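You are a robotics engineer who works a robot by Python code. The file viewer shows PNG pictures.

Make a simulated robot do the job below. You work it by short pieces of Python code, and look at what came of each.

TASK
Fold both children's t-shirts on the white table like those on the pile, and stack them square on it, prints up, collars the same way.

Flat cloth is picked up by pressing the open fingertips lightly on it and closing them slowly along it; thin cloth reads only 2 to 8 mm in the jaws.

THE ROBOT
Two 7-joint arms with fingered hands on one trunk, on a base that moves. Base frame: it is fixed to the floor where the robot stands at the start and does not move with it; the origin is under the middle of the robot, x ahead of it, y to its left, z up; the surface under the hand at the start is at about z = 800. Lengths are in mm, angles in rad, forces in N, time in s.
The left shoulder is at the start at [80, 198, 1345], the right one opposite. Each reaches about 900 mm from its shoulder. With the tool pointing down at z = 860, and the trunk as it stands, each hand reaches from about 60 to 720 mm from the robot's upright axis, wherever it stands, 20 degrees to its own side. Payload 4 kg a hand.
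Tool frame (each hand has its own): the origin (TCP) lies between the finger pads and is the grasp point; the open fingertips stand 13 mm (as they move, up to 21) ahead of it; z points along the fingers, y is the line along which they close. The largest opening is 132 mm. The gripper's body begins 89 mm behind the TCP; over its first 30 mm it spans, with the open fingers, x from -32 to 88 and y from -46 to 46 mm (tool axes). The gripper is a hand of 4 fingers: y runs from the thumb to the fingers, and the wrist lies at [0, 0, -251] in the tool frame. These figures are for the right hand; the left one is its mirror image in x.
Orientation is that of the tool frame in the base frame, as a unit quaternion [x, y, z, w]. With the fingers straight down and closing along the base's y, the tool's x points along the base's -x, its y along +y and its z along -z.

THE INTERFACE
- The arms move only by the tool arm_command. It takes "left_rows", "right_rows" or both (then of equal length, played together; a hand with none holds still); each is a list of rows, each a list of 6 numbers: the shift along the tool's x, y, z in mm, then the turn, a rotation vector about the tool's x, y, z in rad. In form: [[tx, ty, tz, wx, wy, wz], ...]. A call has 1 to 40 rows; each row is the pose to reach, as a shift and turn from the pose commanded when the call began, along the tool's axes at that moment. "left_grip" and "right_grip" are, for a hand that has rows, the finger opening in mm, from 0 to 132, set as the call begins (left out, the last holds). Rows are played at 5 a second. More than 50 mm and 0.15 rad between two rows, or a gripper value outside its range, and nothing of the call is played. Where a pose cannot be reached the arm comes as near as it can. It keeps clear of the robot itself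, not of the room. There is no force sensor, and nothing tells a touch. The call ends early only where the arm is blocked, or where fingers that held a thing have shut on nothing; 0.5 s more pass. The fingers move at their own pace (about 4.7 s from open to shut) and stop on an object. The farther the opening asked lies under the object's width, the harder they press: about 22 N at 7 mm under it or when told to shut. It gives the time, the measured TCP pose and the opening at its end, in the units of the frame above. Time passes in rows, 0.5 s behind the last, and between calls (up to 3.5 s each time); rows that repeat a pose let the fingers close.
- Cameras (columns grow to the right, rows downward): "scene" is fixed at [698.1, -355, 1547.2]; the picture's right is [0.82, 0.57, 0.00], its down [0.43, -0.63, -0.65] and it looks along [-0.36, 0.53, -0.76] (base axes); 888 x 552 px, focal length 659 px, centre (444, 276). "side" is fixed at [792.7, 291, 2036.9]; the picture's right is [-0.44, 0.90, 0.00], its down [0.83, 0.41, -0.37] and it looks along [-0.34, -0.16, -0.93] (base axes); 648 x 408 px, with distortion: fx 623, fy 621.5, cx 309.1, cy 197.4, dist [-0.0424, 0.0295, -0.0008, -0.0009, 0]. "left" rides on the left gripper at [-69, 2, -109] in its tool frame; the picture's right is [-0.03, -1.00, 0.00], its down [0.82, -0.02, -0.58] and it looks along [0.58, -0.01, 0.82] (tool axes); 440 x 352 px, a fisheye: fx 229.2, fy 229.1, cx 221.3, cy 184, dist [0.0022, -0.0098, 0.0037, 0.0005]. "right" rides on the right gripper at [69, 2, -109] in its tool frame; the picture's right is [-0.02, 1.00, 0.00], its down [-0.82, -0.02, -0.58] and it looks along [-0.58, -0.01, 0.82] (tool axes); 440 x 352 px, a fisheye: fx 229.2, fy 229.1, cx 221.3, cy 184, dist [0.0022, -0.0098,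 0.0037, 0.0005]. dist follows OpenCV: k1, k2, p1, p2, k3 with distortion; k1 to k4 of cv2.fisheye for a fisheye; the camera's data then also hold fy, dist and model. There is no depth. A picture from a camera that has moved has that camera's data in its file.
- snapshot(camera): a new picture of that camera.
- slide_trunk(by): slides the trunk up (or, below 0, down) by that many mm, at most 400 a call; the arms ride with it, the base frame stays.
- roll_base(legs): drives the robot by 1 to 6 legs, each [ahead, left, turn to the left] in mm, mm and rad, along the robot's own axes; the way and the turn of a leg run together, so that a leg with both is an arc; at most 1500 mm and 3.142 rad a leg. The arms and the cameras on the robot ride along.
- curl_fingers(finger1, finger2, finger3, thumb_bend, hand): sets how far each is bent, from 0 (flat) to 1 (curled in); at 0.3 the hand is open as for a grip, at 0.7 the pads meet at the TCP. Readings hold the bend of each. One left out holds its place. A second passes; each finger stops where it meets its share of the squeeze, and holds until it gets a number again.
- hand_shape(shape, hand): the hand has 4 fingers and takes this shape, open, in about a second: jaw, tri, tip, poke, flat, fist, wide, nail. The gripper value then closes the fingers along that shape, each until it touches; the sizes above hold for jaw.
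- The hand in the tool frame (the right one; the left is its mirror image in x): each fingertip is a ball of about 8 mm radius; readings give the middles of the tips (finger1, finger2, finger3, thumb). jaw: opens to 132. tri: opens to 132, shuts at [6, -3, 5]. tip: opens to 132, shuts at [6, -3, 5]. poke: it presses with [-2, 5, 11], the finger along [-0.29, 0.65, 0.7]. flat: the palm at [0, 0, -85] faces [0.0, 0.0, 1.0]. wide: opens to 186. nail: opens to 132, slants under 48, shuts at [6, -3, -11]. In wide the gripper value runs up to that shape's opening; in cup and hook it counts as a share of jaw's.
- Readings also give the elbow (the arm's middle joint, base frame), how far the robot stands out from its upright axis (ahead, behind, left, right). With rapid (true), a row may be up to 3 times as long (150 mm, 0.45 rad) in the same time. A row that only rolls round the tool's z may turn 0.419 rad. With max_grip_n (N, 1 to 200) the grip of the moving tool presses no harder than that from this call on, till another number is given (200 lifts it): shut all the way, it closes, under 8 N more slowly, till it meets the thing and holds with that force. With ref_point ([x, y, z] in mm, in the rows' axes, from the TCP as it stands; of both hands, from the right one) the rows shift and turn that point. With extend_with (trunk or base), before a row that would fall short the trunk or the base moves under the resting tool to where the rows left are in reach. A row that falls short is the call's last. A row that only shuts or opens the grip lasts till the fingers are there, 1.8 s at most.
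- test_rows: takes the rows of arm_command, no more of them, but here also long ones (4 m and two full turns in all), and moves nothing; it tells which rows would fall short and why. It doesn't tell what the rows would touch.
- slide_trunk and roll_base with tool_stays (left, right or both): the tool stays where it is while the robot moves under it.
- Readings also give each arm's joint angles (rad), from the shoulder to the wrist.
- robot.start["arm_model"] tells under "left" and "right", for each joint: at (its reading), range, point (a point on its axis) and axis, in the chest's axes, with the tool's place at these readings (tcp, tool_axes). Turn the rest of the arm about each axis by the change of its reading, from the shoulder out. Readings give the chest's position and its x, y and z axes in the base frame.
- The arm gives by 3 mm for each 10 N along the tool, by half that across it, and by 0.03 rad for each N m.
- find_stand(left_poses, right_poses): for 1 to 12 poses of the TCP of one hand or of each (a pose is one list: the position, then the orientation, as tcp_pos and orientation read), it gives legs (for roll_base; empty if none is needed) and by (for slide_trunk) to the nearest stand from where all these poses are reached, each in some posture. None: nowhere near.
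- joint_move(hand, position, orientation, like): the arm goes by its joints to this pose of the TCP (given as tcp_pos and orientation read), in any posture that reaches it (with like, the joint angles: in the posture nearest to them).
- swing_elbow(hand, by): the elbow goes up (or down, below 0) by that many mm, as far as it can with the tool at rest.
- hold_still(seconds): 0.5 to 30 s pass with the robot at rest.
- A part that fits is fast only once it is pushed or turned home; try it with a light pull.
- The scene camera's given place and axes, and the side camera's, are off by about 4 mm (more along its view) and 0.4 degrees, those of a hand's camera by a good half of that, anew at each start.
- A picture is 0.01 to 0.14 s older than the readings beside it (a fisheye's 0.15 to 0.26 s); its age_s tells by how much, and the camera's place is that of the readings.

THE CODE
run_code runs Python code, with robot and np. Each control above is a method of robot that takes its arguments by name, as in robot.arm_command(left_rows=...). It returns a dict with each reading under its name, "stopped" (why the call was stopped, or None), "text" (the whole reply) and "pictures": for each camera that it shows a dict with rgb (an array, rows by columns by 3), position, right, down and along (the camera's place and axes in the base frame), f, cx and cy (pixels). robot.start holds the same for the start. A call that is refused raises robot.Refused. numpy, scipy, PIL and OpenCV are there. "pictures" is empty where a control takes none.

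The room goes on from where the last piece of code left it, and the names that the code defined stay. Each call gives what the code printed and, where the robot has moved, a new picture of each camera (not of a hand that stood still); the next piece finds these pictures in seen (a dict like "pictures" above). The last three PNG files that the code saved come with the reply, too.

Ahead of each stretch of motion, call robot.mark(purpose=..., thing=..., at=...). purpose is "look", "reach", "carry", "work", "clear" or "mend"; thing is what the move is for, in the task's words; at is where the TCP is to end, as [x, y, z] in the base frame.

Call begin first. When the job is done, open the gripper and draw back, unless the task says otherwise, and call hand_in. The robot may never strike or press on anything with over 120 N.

Request:
begin()

```text
The code runs in /workdir/runs/start0.
time_s: 0.0
left_tcp_pos: [345.8, 177.4, 999.3]
left_orientation: [0.0, 1.0, 0.0, 0.0]
left_gripper_width: 132.0
left_shape: jaw
left_bend: [0.3, 0.3, 0.3, 0.3]
left_fingertips: [[-17.8, 73.9, 5.2], [17.7, 74.7, 4.2], [17.8, -73.8, 5.4], [-17.9, -74.2, 4.0]]
left_joint angles: [-0.077, -1.061, 1.658, 1.447, 1.911, 2.791, -2.724]
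left_elbow: [58.0, 199.0, 1144.0]
right_tcp_pos: [353.1, -160.8, 999.0]
right_orientation: [-0.001, 1.0, -0.001, -0.001]
right_gripper_width: 132.0
right_shape: jaw
right_bend: [0.3, 0.3, 0.3, 0.3]
right_fingertips: [[18.3, 73.3, 4.2], [-17.8, 74.2, 5.7], [-18.1, -73.7, 4.9], [18.5, -74.3, 5.0]]
right_joint angles: [-0.134, -0.99, 1.627, 1.421, 1.847, 2.859, 0.408]
right_elbow: [69.0, -199.0, 1139.0]
trunk travel left (down, up): [-754.0, 86.0]
robot x, y, heading: [-1.3, -0.5, -0.003]
stands out: [440.0, 280.0, 280.0, 280.0]
chest position: [1.0, 0.0, 1344.8]
chest axes: [[1.0, 0.0, -0.0007], [0.0, 1.0, 0.0], [0.0007, 0.0, 1.0]]
at 0 s; pictures: scene, right, left, side
```

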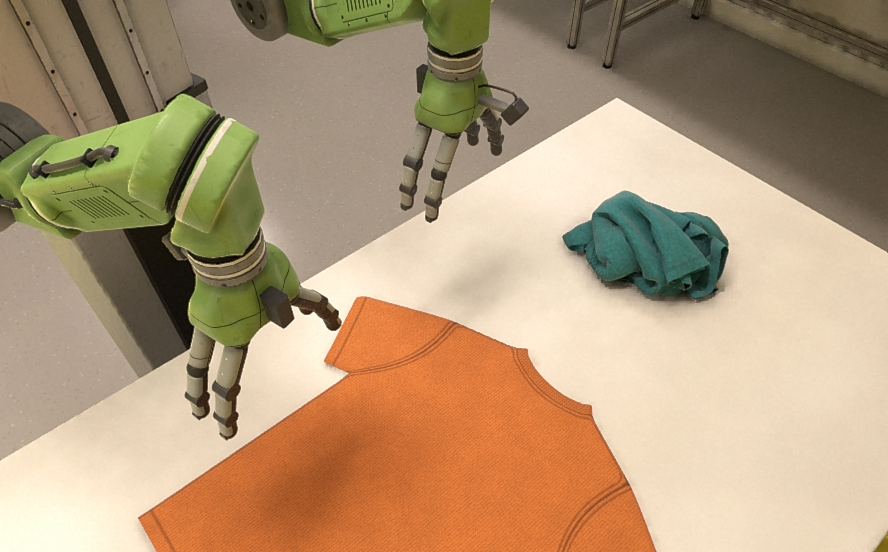

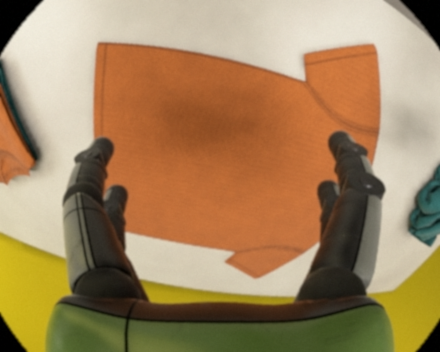

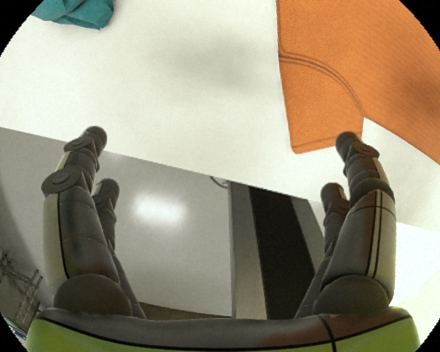

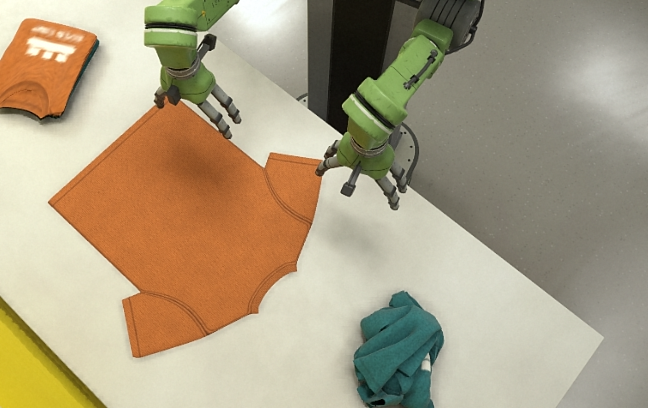

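```python
import cv2, numpy as np
from PIL import Image
print(robot.start.keys())
for k,v in robot.start['pictures'].items():
    print(k,{a:(b if a!='rgb' else b.shape) for a,b in v.items()})
print(robot.start['arm_model'])
print(robot.start['text'][:3000])
```

```text
dict_keys(['stopped', 'text', 'time_s', 'left_tcp_pos', 'left_orientation', 'left_gripper_width', 'left_shape', 'left_bend', 'left_fingertips', 'left_joint angles', 'left_elbow', 'right_tcp_pos', 'right_orientation', 'right_gripper_width', 'right_shape', 'right_bend', 'right_fingertips', 'right_joint angles', 'right_elbow', 'trunk travel left (down, up)', 'robot x, y, heading', 'stands out', 'chest position', 'chest axes', 'pictures', 'arm_model'])
scene {'position': array([ 698.1, -355. , 1547.2]), 'right': array([0.8248, 0.5654, 0.    ]), 'down': array([ 0.432 , -0.6302, -0.6452]), 'along': array([-0.3647,  0.5322, -0.764 ]), 'f': 659.4, 'cx': 444.0, 'cy': 276.0, 'age_s': 0.042, 'rgb': (552, 888, 3)}
right {'position': array([ 285.1, -160.5, 1108.3]), 'right': array([ 2.290e-02,  9.997e-01, -5.000e-04]), 'down': array([ 0.8173, -0.0185,  0.5758]), 'along': array([ 0.5757, -0.0136, -0.8176]), 'f': 229.2, 'cx': 221.3, 'cy': 184.0, 'fy': 229.1, 'dist': array([ 0.0022, -0.0098,  0.0037,  0.0005]), 'model': 'fisheye', 'age_s': 0.221, 'rgb': (352, 440, 3)}
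left {'position': array([ 413.2,  179. , 1107.3]), 'right': array([ 2.610e-02, -9.997e-01, -7.000e-04]), 'down': array([-0.8155, -0.0217,  0.5784]), 'along': array([-0.5782, -0.0145, -0.8159]), 'f': 229.2, 'cx': 221.3, 'cy': 184.0, 'fy': 229.1, 'dist': array([ 0.0022, -0.0098,  0.0037,  0.0005]), 'model': 'fisheye', 'age_s': 0.211, 'rgb': (352, 440, 3)}
side {'position': array([ 792.7,  291. , 2036.9]), 'right': array([-0.4406,  0.8977,  0.    ]), 'down': array([ 0.8326,  0.4087, -0.3738]), 'along': array([-0.3356, -0.1647, -0.9275]), 'f': 623.0, 'cx': 309.1, 'cy': 197.4, 'fy': 621.5, 'dist': array([-0.0424,  0.0295, -0.0008, -0.0009,  0.    ]), 'model': 'radial', 'age_s': 0.025, 'rgb': (408, 648, 3)}
{'left': {'at': [-0.0761, -1.06151, 1.65771, 1.44705, 1.91096, 2.79096, -2.72446], 'range': [[-1.8675, 1.8675], [-1.15192, 2.16421], [-0.45379, 1.65806], [0.03491, 2.56563], [-2.86234, 2.86234], [-2.86234, 2.86234], [-3.00197, 3.00197]], 'point': [[79.0, 197.5, 100.2], [79.0, 197.5, 0.2], [-67.1, 208.7, -81.8], [56.7, 199.2, -200.4], [159.8, 191.4, -188.0], [343.9, 177.3, -93.5], [344.0, 177.3, -163.5]], 'axis': [[-0.0007, 0.0, 1.0], [-0.076, -0.9971, -0.0001], [-0.076, -0.9971, -0.0001], [-0.076, -0.9971, -0.0001], [-0.8876, 0.0677, -0.4556], [-0.7928, 0.3502, 0.4988], [-0.0018, -0.0001, 1.0]], 'slides': [False, False, False, False, False, False, False], 'tcp': [344.4, 177.4, -344.8], 'tool_axes': [[-1.0, -0.0007, -0.0018], [-0.0007, 1.0, 0.0001], [0.0018, 0.0001, -1.0]]}, 'right': {'at': [-0.13456, -0.98908, 1.62734, 1.42122, 1.84673, 2.8592, 0.40893], 'range': [[-1.8675, 1.8675], [-1.15192, 2.16421], [-0.45379, 1.65806], [0.03491, 2.56563], [-2.86234, 2.86234], [-2.86234, 2.86234], [-3.00197, 3.00197]], 'point': [[79.0, -197.6, 100.2], [79.0, -197.5, 0.2], [-59.9, -216.4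, -92.2], [68.0, -199.1, -205.5], [170.2, -185.2, -191.4], [351.6, -160.6, -93.9], [351.7, -160.7, -163.9]], 'axis': [[0.0007, 0.0, -1.0], [0.1342, -0.9909, 0.0001], [0.1342, -0.9909, 0.0001], [0.1342, -0.9909, 0.0001], [0.8746, 0.1185, 0.4701], [0.794, 0.3455, -0.5002], [0.0003, -0.0009, -1.0]], 'slides': [False, False, False, False, False, False, False], 'tcp': [351.7, -160.9, -345.2], 'tool_axes': [[-1.0, -0.0021, -0.0003], [-0.0021, 1.0, -0.0009], [0.0003, -0.0009, -1.0]]}}
time_s: 0.0
left_tcp_pos: [345.8, 177.4, 999.3]
left_orientation: [0.0, 1.0, 0.0, 0.0]
left_gripper_width: 132.0
left_shape: jaw
left_bend: [0.3, 0.3, 0.3, 0.3]
left_fingertips: [[-17.8, 73.9, 5.2], [17.7, 74.7, 4.2], [17.8, -73.8, 5.4], [-17.9, -74.2, 4.0]]
left_joint angles: [-0.077, -1.061, 1.658, 1.447, 1.911, 2.791, -2.724]
left_elbow: [58.0, 199.0, 1144.0]
right_tcp_pos: [353.1, -160.8, 999.0]
right_orientation: [-0.001, 1.0, -0.001, -0.001]
right_gripper_width: 132.0
right_shape: jaw
right_bend: [0.3, 0.3, 0.3, 0.3]
right_fingertips: [[18.3, 73.3, 4.2], [-17.8, 74.2, 5.7], [-18.1, -73.7, 4.9], [18.5, -74.3, 5.0]]
right_joint angles: [-0.134, -0.99, 1.627, 1.421, 1.847, 2.859, 0.408]
right_elbow: [69.0, -199.0, 1139.0]
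trunk travel left (down, up): [-754.0, 86.0]
robot x, y, heading: [-1.3, -0.5, -0.003]
stands out: [440.0, 280.0, 280.0, 280.0]
chest position: [1.0, 0.0, 1344.8]
chest axes: [[1.0, 0.0, -0.0007], [0.0, 1.0, 0.0], [0.0007, 0.0, 1.0]]
at 0 s; pictures: none, as the robot has not moved
```

```python
from scipy.spatial.transform import Rotation as Rot
def proj(c,P):
    P=np.asarray(P,float); d=P-np.array(c['position'])
    X=d@np.array(c['right']);Y=d@np.array(c['down']);Z=d@np.array(c['along'])
    m=c.get('model'); fx=c['f']; fy=c.get('fy',fx)
    if m=='fisheye':
        r=np.hypot(X,Y)+1e-9; th=np.arctan2(r,Z); k=c['dist']
        td=th*(1+k[0]*th**2+k[1]*th**4+k[2]*th**6+k[3]*th**8)
        u=fx*td*X/r+c['cx']; v=fy*td*Y/r+c['cy']
        bad=th>1.35
    else:
        x=X/Z;y=Y/Z
        if m=='radial':
            k1,k2,p1,p2,k3=c['dist']; r2=x*x+y*y; q=1+k1*r2+k2*r2**2+k3*r2**3
            x,y=x*q+2*p1*x*y+p2*(r2+2*x*x), y*q+p1*(r2+2*y*y)+2*p2*x*y
        u=fx*x+c['cx']; v=fy*y+c['cy']; bad=Z<=0
    u=np.where(bad,-1e4,u); v=np.where(bad,-1e4,v)
    return np.stack([u,v],-1)
def ray(c,uv):
    uv=np.asarray(uv,float).reshape(-1,1,2); m=c.get('model'); fx=c['f']; fy=c.get('fy',fx)
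    K=np.array([[fx,0,c['cx']],[0,fy,c['cy']],[0,0,1.]])
    if m=='fisheye': n=cv2.fisheye.undistortPoints(uv,K,np.array(c['dist']).reshape(4,1))
    elif m=='radial': n=cv2.undistortPoints(uv,K,np.array(c['dist']))
    else: n=cv2.undistortPoints(uv,K,None)
    n=n.reshape(-1,2)
    d=n[:,:1]*np.array(c['right'])+n[:,1:]*np.array(c['down'])+np.array(c['along'])
    return d/np.linalg.norm(d,axis=1,keepdims=True)
def bp(c,uv,z=800.):
    d=ray(c,uv); p=np.array(c['position']); t=(z-p[2])/d[:,2]
    return p+t[:,None]*d
def tri(obs):
    A=np.zeros((3,3));b=np.zeros(3)
    for c,uv in obs:
        d=ray(c,uv)[0];M=np.eye(3)-np.outer(d,d);A+=M;b+=M@np.array(c['position'])
    P=np.linalg.solve(A,b)
    return P,[np.round(proj(c,P)-uv,1) for c,uv in obs]
def ortho(c,x0=100,x1=1100,y0=-900,y1=900,s=0.6,z=800.,grid=100,interp=cv2.INTER_CUBIC):
    # picture up = +x, picture left = +y
    xs=x1-(np.arange(int((x1-x0)*s))+.5)/s; ys=y1-(np.arange(int((y1-y0)*s))+.5)/s
    Xg,Yg=np.meshgrid(xs,ys,indexing='ij'); P=np.stack([Xg,Yg,np.full_like(Xg,z)],-1)
    uv=proj(c,P).astype(np.float32)
    im=cv2.remap(np.ascontiguousarray(c['rgb']),uv[...,0],uv[...,1],interp)
    if grid:
        ov=im.copy()
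        for x in range(int(np.ceil(x0/grid))*grid,x1+1,grid):
            r=int((x1-x)*s); cv2.line(ov,(0,r),(im.shape[1],r),(0,0,255),1)
        for y in range(int(np.ceil(y0/grid))*grid,y1+1,grid):
            q=int((y1-y)*s); cv2.line(ov,(q,0),(q,im.shape[0]),(0,0,255),1)
        im=cv2.addWeighted(im,0.75,ov,0.25,0)
        for x in range(int(np.ceil(x0/grid))*grid,x1+1,grid):
            cv2.putText(im,str(x),(2,int((x1-x)*s)-2),0,0.4,(0,0,255),1)
        for y in range(int(np.ceil(y0/grid))*grid,y1+1,grid):
            cv2.putText(im,str(y),(int((y1-y)*s)+2,12),0,0.4,(0,0,255),1)
    return im
def save(im,n): Image.fromarray(im).save(n)
def crop(c,u0,v0,u1,v1,k=4):
    return cv2.resize(np.ascontiguousarray(c['rgb'][v0:v1,u0:u1]),None,fx=k,fy=k,interpolation=cv2.INTER_CUBIC)
P0=robot.start['pictures']
save(ortho(P0['side'],s=0.7),'o_side.png'); save(ortho(P0['scene'],s=0.7),'o_scene.png'); save(crop(P0['side'],0,0,130,140,7),'pile.png')
```

```text
at 0 s; pictures: o_side.png, o_scene.png, pile.png
```

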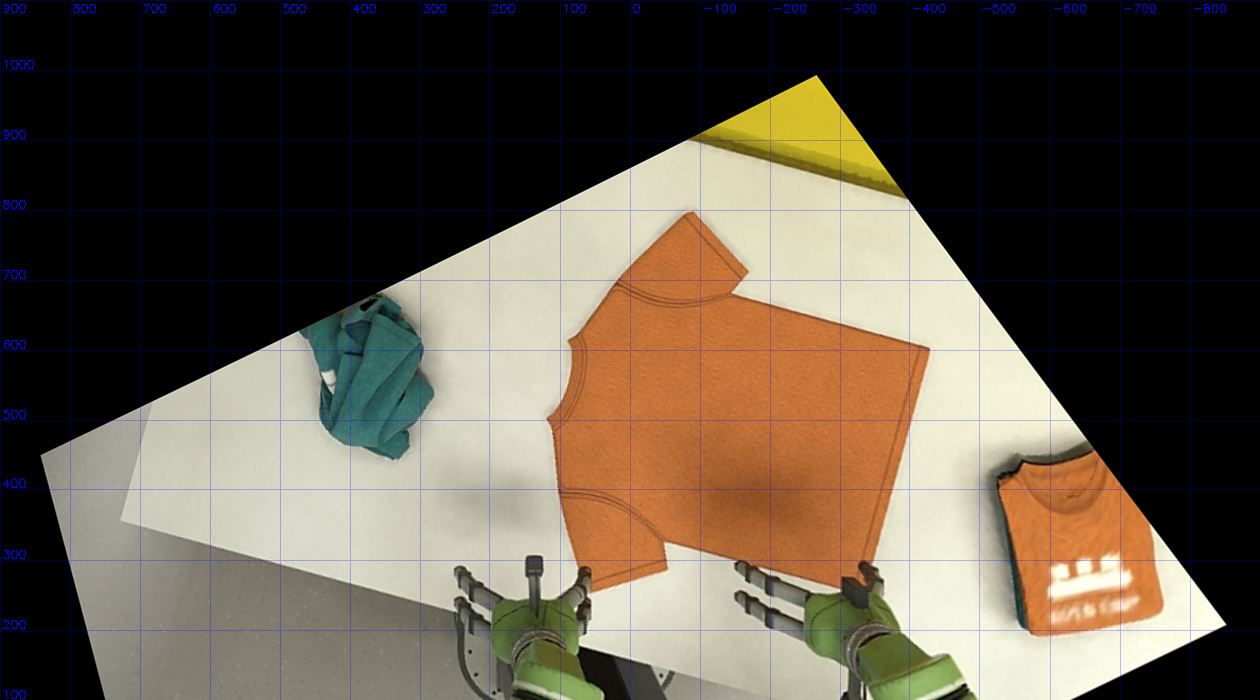

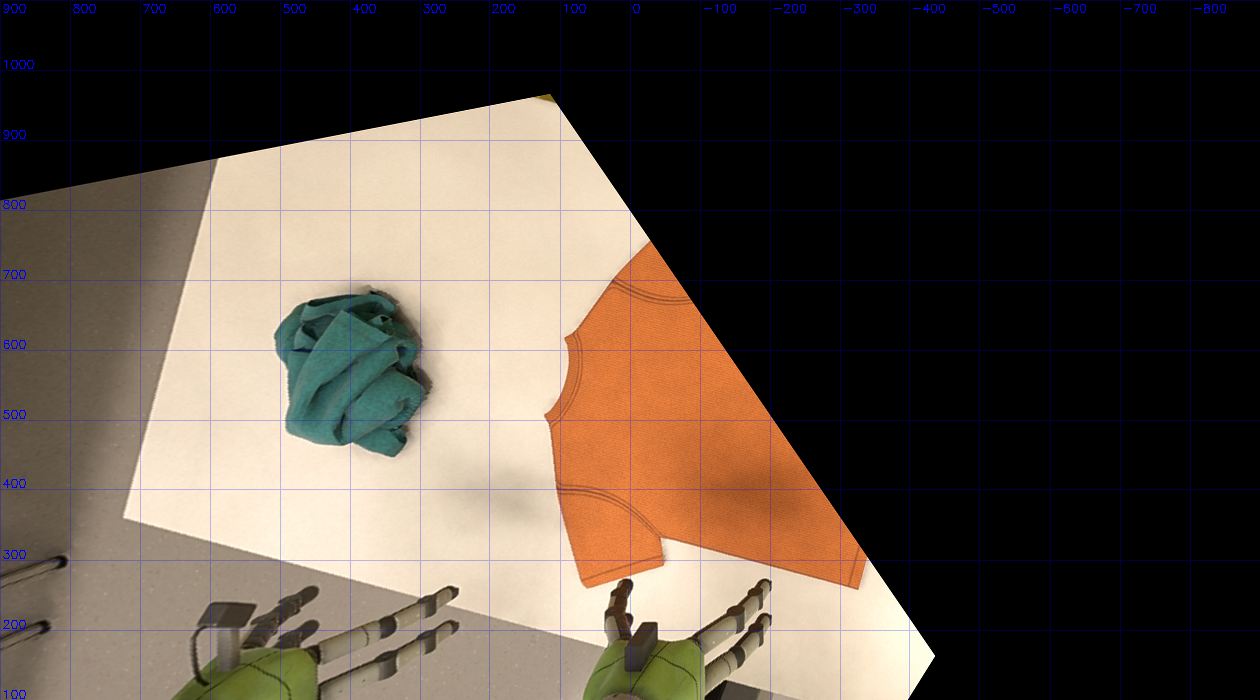

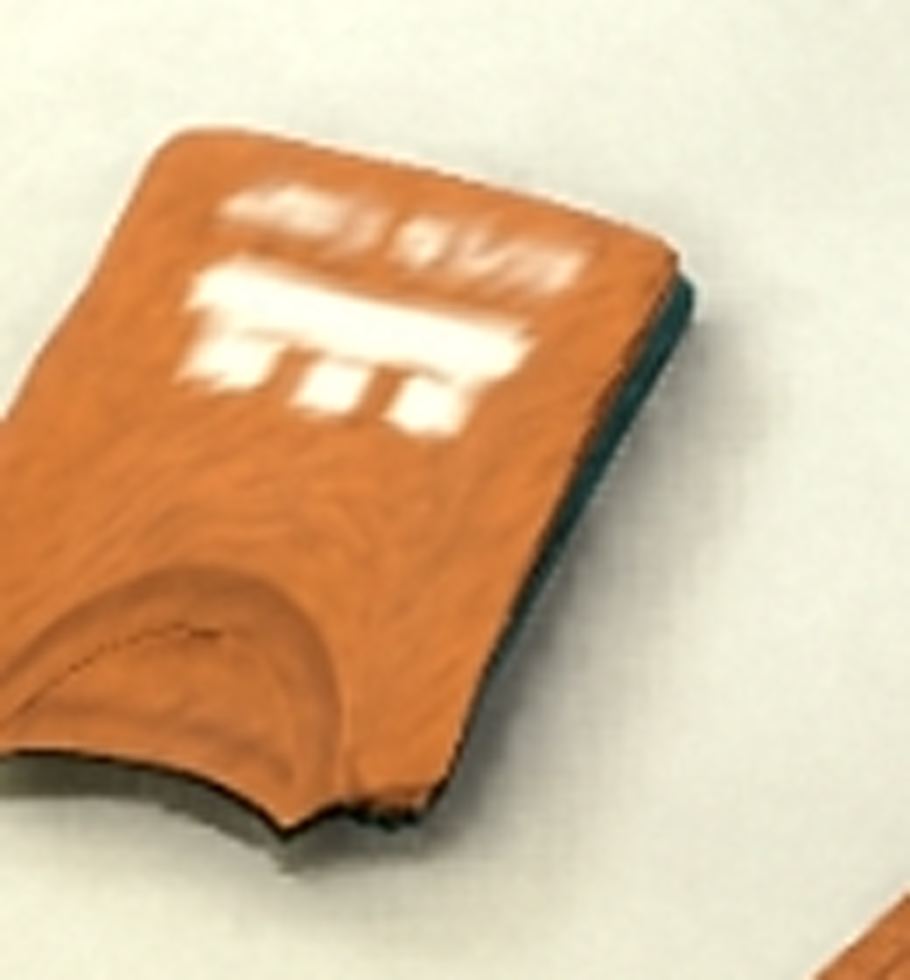

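```python
save(ortho(P0['right'],x0=-100,x1=1100,y0=-1100,y1=700,s=0.6),'o_r.png'); save(crop(P0['scene'],540,170,750,320,5),'teal.png'); save(crop(P0['side'],330,270,470,408,7),'teal2.png')
```

```text
at 0 s; pictures: o_r.png, teal.png, teal2.png
```

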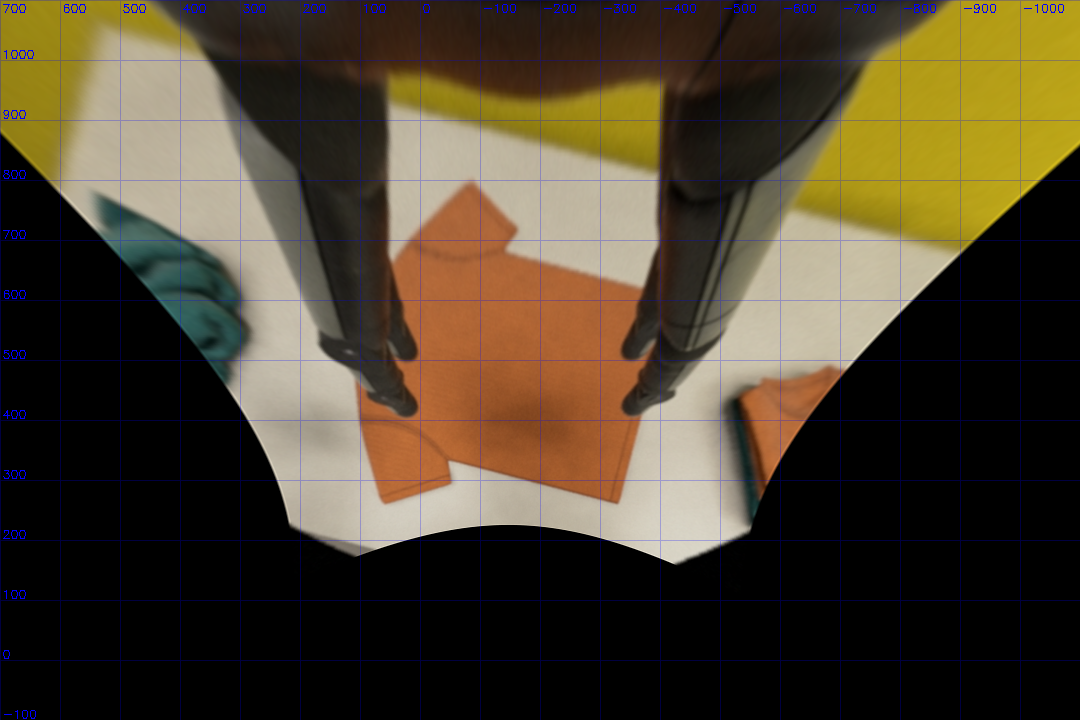

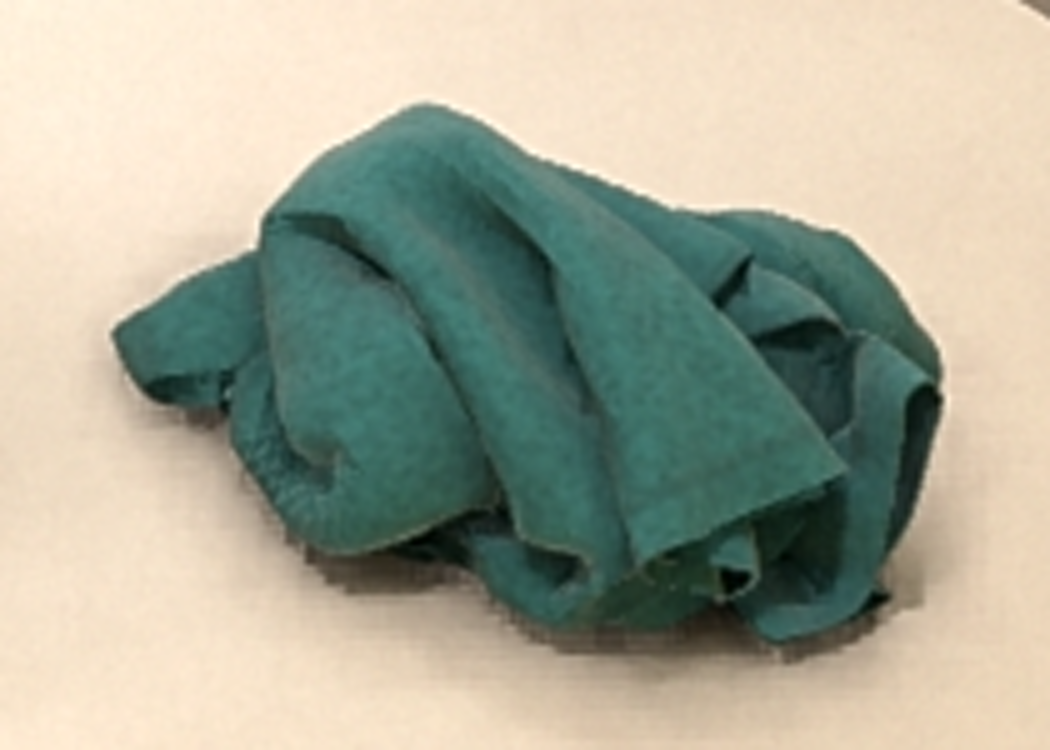

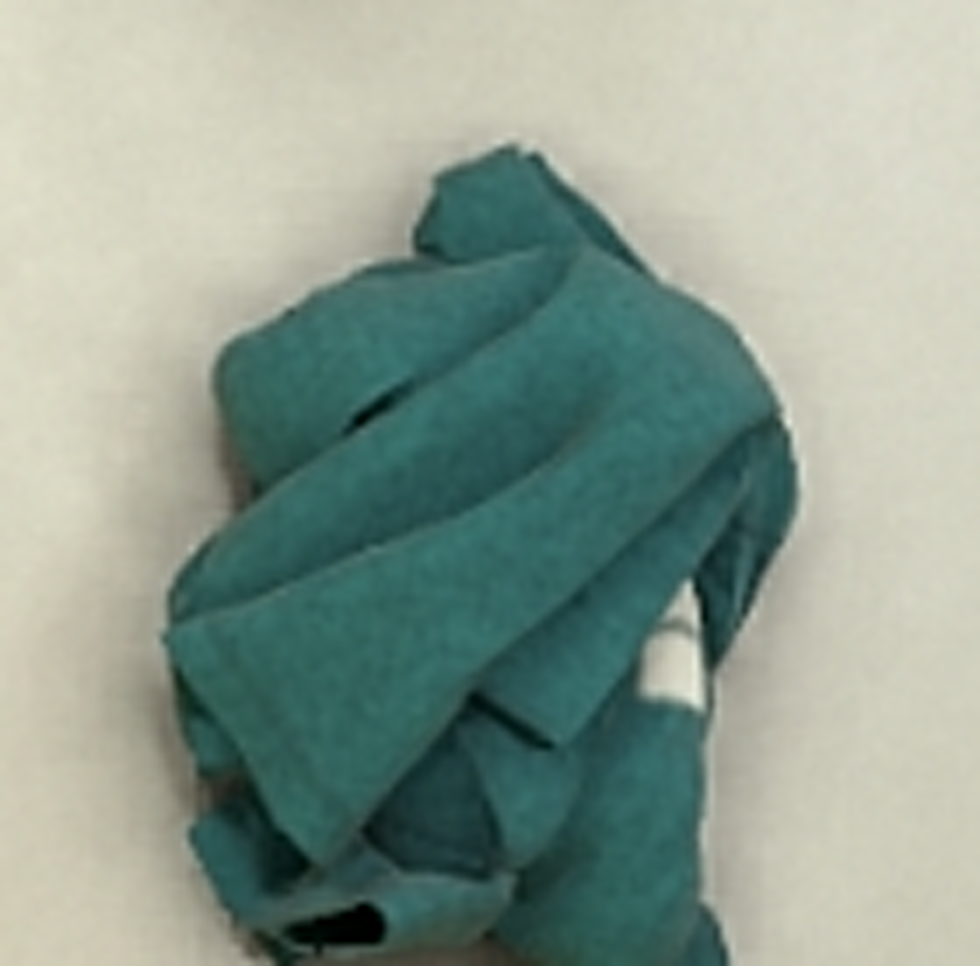

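```python
import os
print(os.cpu_count())
def mask_or(c):
    h=cv2.cvtColor(np.ascontiguousarray(c['rgb']),cv2.COLOR_RGB2HSV)
    return ((h[...,0]>4)&(h[...,0]<18)&(h[...,1]>120)&(h[...,2]>70)).astype(np.uint8)
for k in P0:
    m=mask_or(P0[k]); cs,_=cv2.findContours(m,cv2.RETR_EXTERNAL,cv2.CHAIN_APPROX_NONE)
    for cc in sorted(cs,key=cv2.contourArea)[::-1][:2]:
        if cv2.contourArea(cc)<500: continue
        ap=cv2.approxPolyDP(cc,2.0,True).reshape(-1,2)
        print(k); 
        for a,b in zip(ap,bp(P0[k],ap,803)): print('  ',a,b.round(0)[:2],end='')
        print()
save(crop(P0['right'],0,0,440,352,3),'r.png');save(crop(P0['side'],0,0,648,408,2),'s.png')
```

```text
2
scene
   [139 517] [ 260. -325.]   [157 551] [ 307. -338.]   [655 551] [755. -31.]   [630 486] [702.  22.]   [594 423] [632.  72.]   [590 405] [617.  91.]   [576 402] [600.  85.]   [553 388] [566.  87.]   [534 368] [531.  99.]   [526 349] [507. 120.]   [511 347] [489. 111.]   [434 315] [372.  96.]   [369 297] [276.  70.]   [356 298] [262.  58.]   [324 360] [294. -48.]   [349 373] [334. -45.]
right
   [98 44] [ 263. -328.]   [ 95 137] [ 404. -364.]   [103 136] [ 404. -348.]   [113 146] [ 423. -335.]   [104 167] [ 460. -364.]   [106 175] [ 477. -365.]   [103 179] [ 485. -374.]   [102 196] [ 523. -390.]   [111 185] [ 498. -361.]   [125 189] [ 507. -335.]   [127 197] [ 525. -337.]   [122 213] [ 564. -359.]   [124 231] [ 616. -371.]   [233 250] [ 672. -145.]   [234 254] [ 686. -142.]   [226 261] [ 712. -160.]   [254 277] [786. -90.]   [288 261] [724. -15.]   [317 241] [657.  40.]   [321 243] [666.  53.]   [317 254] [706.  54.]   [334 213] [575.  56.]   [333 211] [570.  52.]   [324 233] [632.  50.]   [321 233] [632.  42.]   [320 219] [589.  28.]   [323 208] [560.  27.]   [318 196] [531.   8.]   [318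 187] [510.   3.]   [324 181] [498.  12.]   [339 184] [505.  45.]   [337 162] [460.  28.]   [329 146] [431.   6.]   [330 137] [415.   4.]   [337 131] [404.  15.]   [345 131] [403.  29.]   [366 150] [435.  82.]   [368 158] [450.  91.]   [372 160] [454. 102.]   [379 119] [377.  92.]   [377  62] [286.  68.]   [372  45] [262.  55.]   [306  54] [294. -50.]   [306  80] [330. -47.]   [303  82] [334. -51.]   [261  68] [ 318. -110.]   [198  53] [ 297. -190.]   [141  45] [ 277. -265.]
right
   [ 0 86] [ 272. -564.]   [  0 181] [ 479. -701.]   [  6 183] [ 486. -677.]   [ 17 174] [ 463. -611.]   [ 27 174] [ 465. -573.]   [ 35 161] [ 437. -528.]   [ 21 139] [ 386. -546.]
left
   [277   0] [477. 112.]   [279  63] [391. 104.]   [293 150] [264.  66.]   [302 152] [262.  50.]   [333 145] [278.  -1.]   [335 138] [290.  -1.]   [346 132] [302. -18.]   [353 135] [299. -33.]   [353 145] [281. -39.]   [357 149] [275. -50.]   [375 156] [265. -95.]   [372 148] [280. -81.]   [360 143] [286. -52.]   [358 139] [293. -46.]   [362 117] [331. -41.]   [366 116] [334. -49.]   [439 163] [ 267. -305.]   [439  49] [ 489. -189.]   [414  15] [ 523. -114.]   [399   0] [535. -78.]
side
   [320 160] [256.  54.]   [270 153] [289. -52.]   [263 168] [328. -49.]   [179 100] [ 261. -301.]   [174 105] [ 278. -304.]   [164  94] [ 263. -340.]   [164 105] [ 288. -325.]   [161 108] [ 297. -327.]   [156 103] [ 291. -344.]   [ 48 202] [ 602. -425.]   [140 291] [ 680. -145.]   [122 300] [ 712. -167.]   [132 354] [794. -92.]   [138 357] [794. -79.]   [200 338] [708.  11.]   [246 314] [627.  70.]   [257 312] [613.  87.]   [257 306] [603.  82.]   [269 287] [558.  85.]   [284 274] [520. 100.]   [296 270] [502. 118.]   [297 257] [476. 108.]   [310 227] [406. 103.]   [321 177] [292.  74.]   [315 170] [283.  55.]
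side
   [26 19] [ 229. -754.]   [21 23] [ 244. -758.]   [ 0 60] [ 353. -739.]   [  0 108] [ 459. -659.]   [  8 106] [ 447. -646.]   [ 26 109] [ 435. -604.]   [ 39 117] [ 439. -565.]   [ 52 113] [ 418. -544.]   [ 59 115] [ 415. -526.]   [ 65 108] [ 394. -525.]   [96 36] [ 196. -572.]   [60 24] [ 205. -670.]
at 0 s; pictures: r.png, s.png
```

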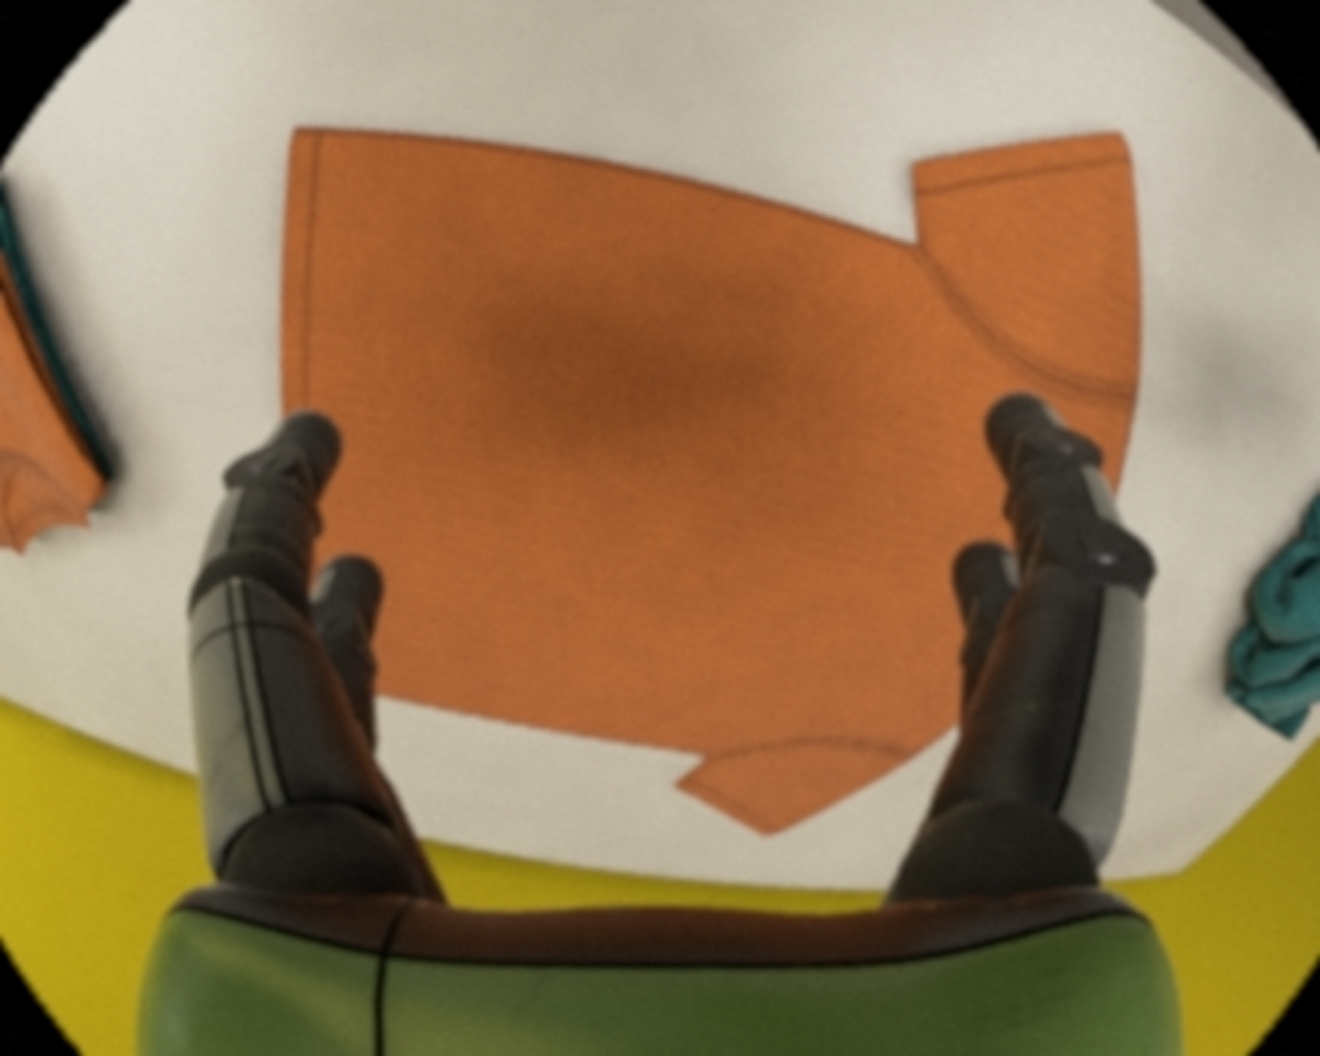

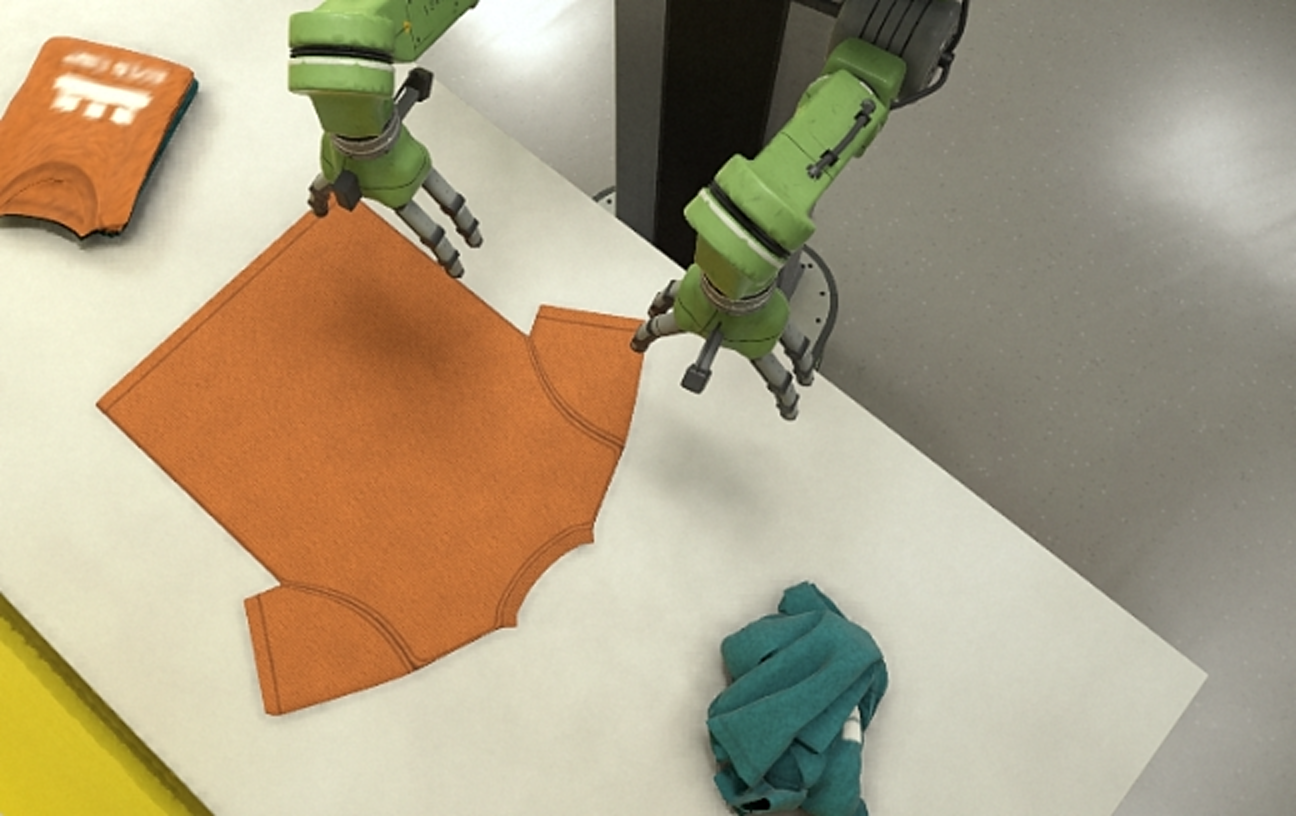

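```python
S,D,R,L=P0['scene'],P0['side'],P0['right'],P0['left']
for n,o in dict(armpit=[(S,(349,373)),(R,(305,82)),(D,(264,168)),(L,(363,117))],hem=[(S,(138.5,517.5)),(R,(98,42.5))],cuff=[(S,(324,361)),(R,(304,54)),(D,(270,152.5))],
  c1=[(S,(527,349)),(D,(296.5,270.5))],c2=[(S,(591,405)),(D,(257.5,313))],tc=[(S,(617,98)),(D,(603.5,337.5))],
  pilecollar=[(D,(40.5,119.5)),(R,(29.5,174))],pilecorner=[(D,(62,115)),(R,(36,161))],
  farcuff=[(D,(122,300)),(R,(225,261.5))]).items():
    p,e=tri(o);print(n,p.round(1),e)
print(bp(D,[(603.5,337.5),(410,186),(330,124),(225,45),(0,296),(107,407)]).round(0))
print(bp(S,[(617,98),(0,461),(190,352),(887,251)]).round(0))
save(crop(R,0,40,80,210,6),'r.png')
```

```text
armpit [331.4 -45.8 802.3] [array([-2. , -0.2]), array([ 1.5, -1.3]), array([-0.4,  1.8]), array([ 0.9, -0.1])]
hem [ 261.4 -326.   805.7] [array([-0.3,  0. ]), array([0.2, 0.2])]
cuff [293.3 -51.5 805.5] [array([-2.2, -0.4]), array([ 1.4, -0.4]), array([-0.8,  1.4])]
c1 [505.5 120.1 803.9] [array([-1.8, -1.2]), array([-0.6,  1.3])]
c2 [616.6  90.  807. ] [array([-0.9, -0.6]), array([-0.3,  0.6])]
tc [358.4 729.1 796. ] [array([-0.9, -0.6]), array([-0.3,  1. ])]
pilecollar [ 451.7 -538.7  825.9] [array([0.7, 1.3]), array([-1.4, -0.1])]
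pilecorner [ 422.9 -498.1  830.3] [array([0.9, 1.6]), array([-2. , -0.1])]
farcuff [ 711.8 -164.2  805.5] [array([1.1, 0.3]), array([-0.9,  0.4])]
[[ 358.  728.  800.]
 [ 225.  255.  800.]
 [ 164.   35.  800.]
 [  81. -281.  800.]
 [ 816. -396.  800.]
 [ 900.  -83.  800.]]
[[ 362.  723.  800.]
 [  66. -375.  800.]
 [ 134. -140.  800.]
 [ 873.  591.  800.]]
at 0 s; pictures: r.png
```

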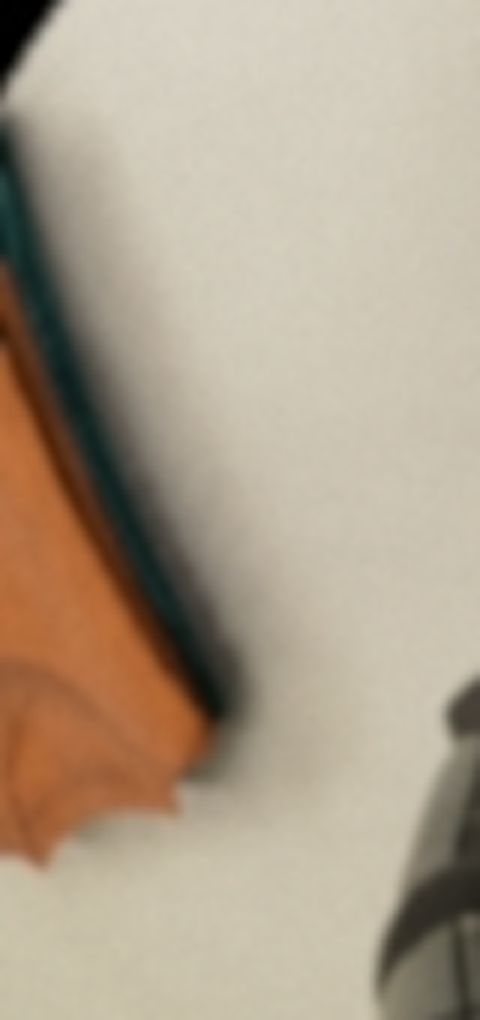

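```python
TH=-0.261
U=np.array([np.cos(TH),np.sin(TH),0]);V=np.array([-np.sin(TH),np.cos(TH),0]);Z=np.array([0,0,1.])
RT=np.stack([U,V,Z],1)
def W(u,v=None,z=None):
    p=np.array([u,v,z],float) if v is not None else np.asarray(u,float)
    return p@RT.T
def T(p): return np.asarray(p,float)@RT
def tcam(c):
    d=dict(c)
    for k in('position','right','down','along'): d[k]=T(c[k])
    return d
def tort(c,u0=100,u1=950,v0=-800,v1=850,s=0.8,z=803.,grid=100): return ortho(tcam(c),u0,u1,v0,v1,s,z,grid)
def tbp(c,uv,z=803.): return T(bp(c,uv,z))
save(tort(D),'a.png'); save(tort(D,250,700,-750,-300,2,832,50),'b.png'); save(tort(R,250,700,-750,-300,2,832,50),'c.png')
```

```text
at 0 s; pictures: a.png, b.png, c.png
```

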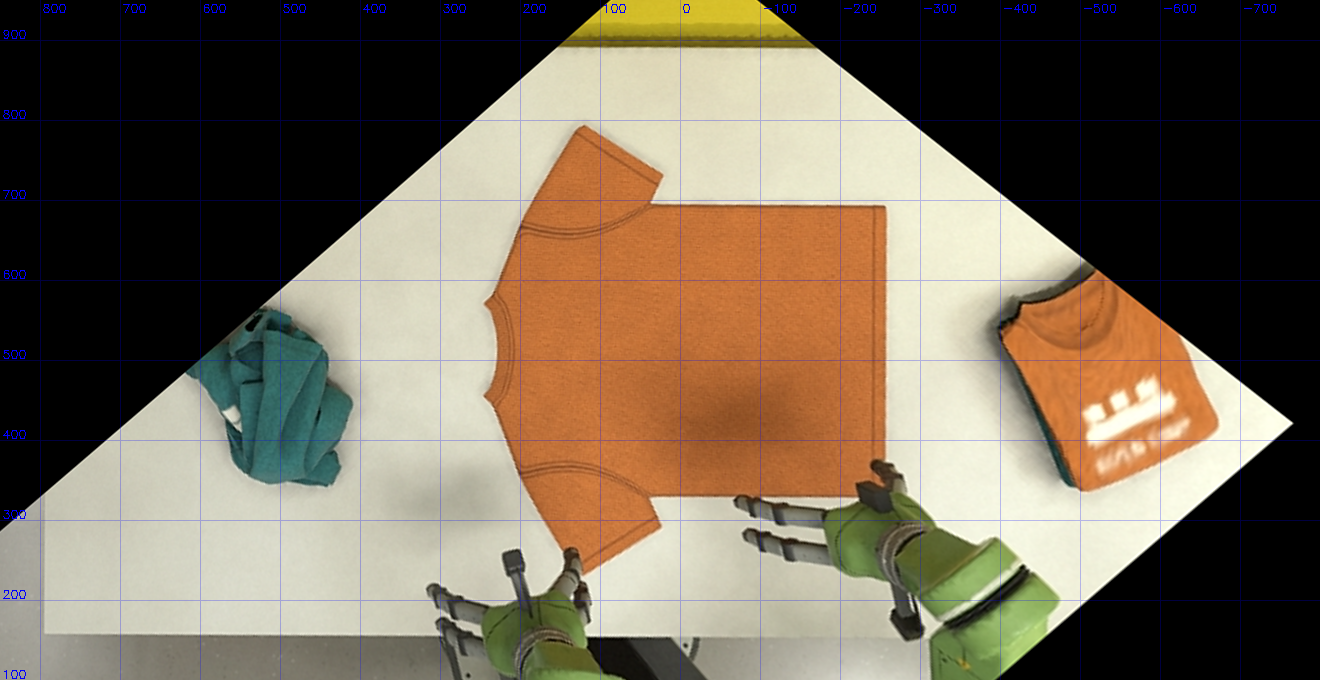

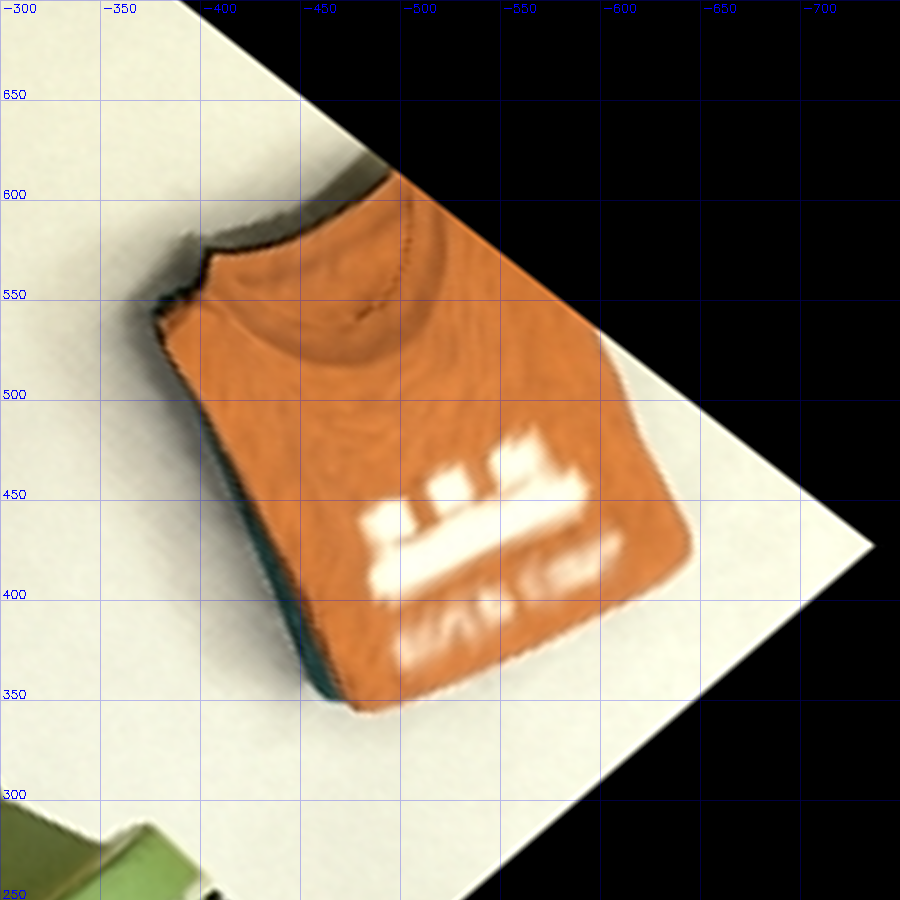

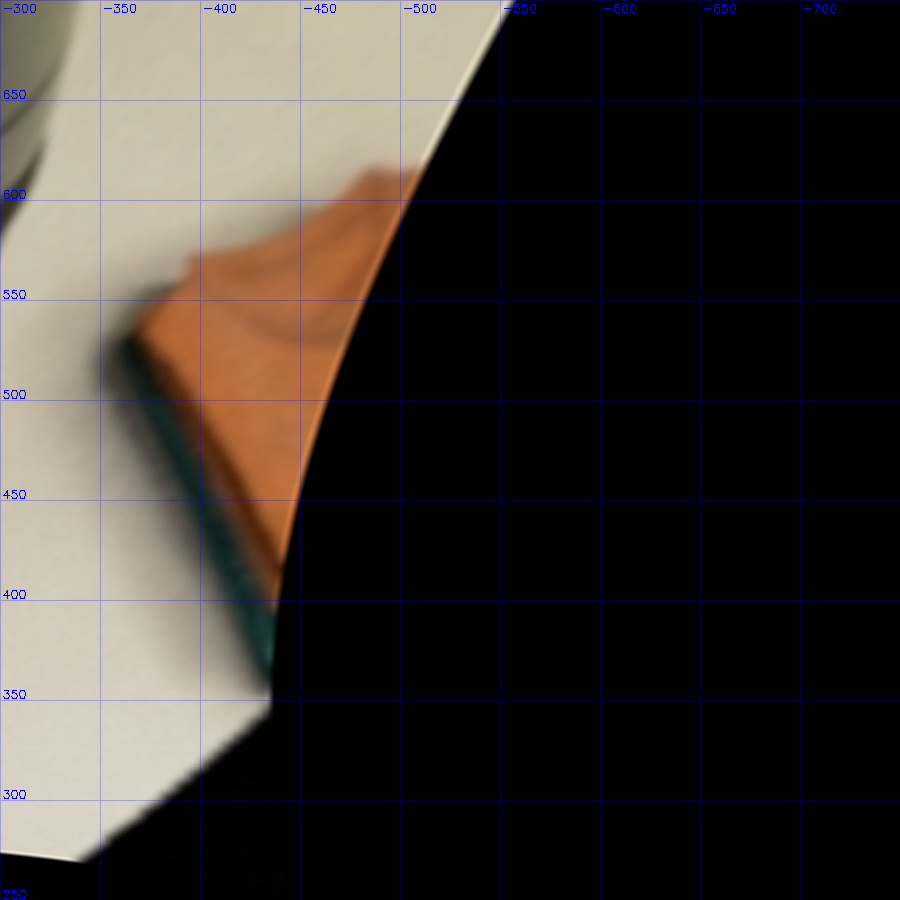

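```python
from scipy.optimize import least_squares
from scipy.spatial.transform import Slerp
from scipy.interpolate import PchipInterpolator, CubicSpline
AM=robot.start['arm_model']
def fk(h,q,pts=False):
    m=AM[h]; Rm=np.eye(3); t=np.zeros(3); out=[]
    for i in range(7):
        p=np.array(m['point'][i]); a=np.array(m['axis'][i]); a=a/np.linalg.norm(a)
        out.append(Rm@p+t)
        Ri=Rot.from_rotvec(a*(q[i]-m['at'][i])).as_matrix()
        t=t+Rm@(p-Ri@p); Rm=Rm@Ri
    P=Rm@np.array(m['tcp'])+t; A=Rm@np.array(m['tool_axes']).T
    return (P,A,np.array(out)) if pts else (P,A)
def ik(h,P,A,q0=None,n=1):
    m=AM[h]; lo,hi=np.array(m['range']).T; best=None
    q0=np.clip(m['at'] if q0 is None else q0,lo+1e-3,hi-1e-3)
    for k in range(n):
        qs=q0 if k==0 else lo+(hi-lo)*np.random.rand(7)
        def f(q):
            p,a=fk(h,q); return np.r_[p-P,200*Rot.from_matrix(a@A.T).as_rotvec(),0.3*(q-q0)]
        r=least_squares(f,qs,bounds=(lo,hi),max_nfev=60); e=np.linalg.norm(r.fun[:6])
        if best is None or e<best[0]-0.5: best=(e,r.x)
        if e<1: break
    return best
def ori(yaw=0,lean=0,ldir=0):
    """tool down; yaw 0: tool x = -v, closing along u. lean: fingers point towards direction ldir (deg, table frame) by lean deg"""
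    A=np.array([[0,-1,0],[-1,0,0],[0,0,-1.]]).T
    A=Rot.from_euler('z',yaw,degrees=True).as_matrix()@A
    d=np.array([np.cos(np.radians(ldir)),np.sin(np.radians(ldir)),0]); ax=np.cross(-Z,d)
    return Rot.from_rotvec(ax*np.radians(lean)).as_matrix()@A
def chk(h,p,A,base=(0,0,0),cz=1345,n=3):
    Rb=Rot.from_euler('z',base[2]).as_matrix()
    e,q=ik(h,Rb.T@(np.array(p,float)-[base[0],base[1],cz]),Rb.T@A,n=n)
    pts=fk(h,q,True)[2]
    return round(e,1),q.round(2),'j3,elbow z',(pts[2:4,2]+cz).round(0)
for cz in(1345,1250):
  for h,p,A in[('left',(280,85,818),ori()),('right',(365,-225,818),ori()),('left',(745,85,818),ori()),('left',(720,100,818),ori()),('left',(745,85,818),ori(0,15,0)),('right',(660,-225,818),ori()),('left',(570,85,840),ori(0,45,180)),('right',(490,-225,840),ori(0,45,180)),('left',(450,85,840),ori(0,45,0))]:
    print(cz,h,p,chk(h,p,A,cz=cz))
# column edges
def vline(c,a,b):
    n=np.cross(ray(c,a)[0],ray(c,b)[0]); return n[:2]/np.linalg.norm(n[:2]),np.array(c['position'])[:2],n[2]
for e1,e2 in [([(308,10),(308,100)],[(307,205),(330,260)]),([(333,5),(327,115)],[(290,200),(318,270)])]:
    pass
save(crop(L,200,160,360,330,5),'a.png')
```

```text
1345 left (280, 85, 818) (np.float64(0.0), array([-0.51, -0.81,  0.86,  1.66,  2.42,  2.11, -0.21]), 'j3,elbow z', array([1229., 1063.]))
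1345 right (365, -225, 818) (np.float64(0.0), array([ 0.1 , -0.8 ,  1.22,  1.2 ,  2.49,  1.98, -0.75]), 'j3,elbow z', array([1228., 1090.]))
1345 left (745, 85, 818) (np.float64(55.8), array([-0.17,  1.15, -0.21,  0.33,  2.79,  1.26, -0.18]), 'j3,elbow z', array([1276., 1206.]))
1345 left (720, 100, 818) (np.float64(38.7), array([-0.15,  1.14, -0.21,  0.33,  2.77,  1.32, -0.22]), 'j3,elbow z', array([1276., 1205.]))
1345 left (745, 85, 818) (np.float64(20.2), array([-0.18,  1.12, -0.21,  0.33,  2.8 ,  1.07, -0.08]), 'j3,elbow z', array([1272., 1197.]))
1345 right (660, -225, 818) (np.float64(0.0), array([ 0.05,  0.96, -0.01,  0.37,  2.68,  1.57, -0.51]), 'j3,elbow z', array([1249., 1180.]))
1345 left (570, 85, 840) (np.float64(67.2), array([-0.16,  1.14, -0.21,  0.33,  2.48,  2.21, -0.61]), 'j3,elbow z', array([1275., 1203.]))
1345 right (490, -225, 840) (np.float64(17.3), array([ 0.05,  1.07, -0.21,  0.33,  2.16,  2.45, -0.99]), 'j3,elbow z', array([1265., 1182.]))
1345 left (450, 85, 840) (np.float64(0.0), array([-0.53, -0.75,  0.74,  1.59,  2.39,  1.07,  0.4 ]), 'j3,elbow z', array([1222., 1054.]))
1250 left (280, 85, 818) (np.float64(0.0), array([-0.51, -0.7 ,  0.79,  1.97,  1.85,  2.86, -0.79]), 'j3,elbow z', array([1121.,  958.]))
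1250 right (365, -225, 818) (np.float64(0.0), array([ 0.1 , -0.96,  1.52,  1.26,  2.31,  2.29, -0.93]), 'j3,elbow z', array([1154., 1030.]))
1250 left (745, 85, 818) (np.float64(33.8), array([-0.17,  1.29, -0.21,  0.33,  2.7 ,  1.53, -0.28]), 'j3,elbow z', array([1204., 1157.]))
1250 left (720, 100, 818) (np.float64(16.9), array([-0.15,  1.29, -0.21,  0.33,  2.66,  1.61, -0.33]), 'j3,elbow z', array([1204., 1157.]))
1250 left (745, 85, 818) (np.float64(0.0), array([-0.19,  1.04,  0.04,  0.43,  2.66,  1.48, -0.23]), 'j3,elbow z', array([1165., 1117.]))
1250 right (660, -225, 818) (np.float64(0.0), array([ 0.05,  0.69,  0.46,  0.49,  2.48,  2.01, -0.71]), 'j3,elbow z', array([1121., 1085.]))
1250 left (570, 85, 840) (np.float64(45.5), array([-0.16,  1.26, -0.21,  0.33,  2.2 ,  2.61, -0.88]), 'j3,elbow z', array([1199., 1147.]))
1250 right (490, -225, 840) (np.float64(0.0), array([ 0.05,  1.47, -0.4 ,  0.03,  2.17,  2.43, -0.98]), 'j3,elbow z', array([1234., 1186.]))
1250 left (450, 85, 840) (np.float64(0.0), array([-0.53, -0.8 ,  0.83,  1.83,  2.35,  1.39,  0.16]), 'j3,elbow z', array([1133.,  966.]))
at 0 s; pictures: a.png
```

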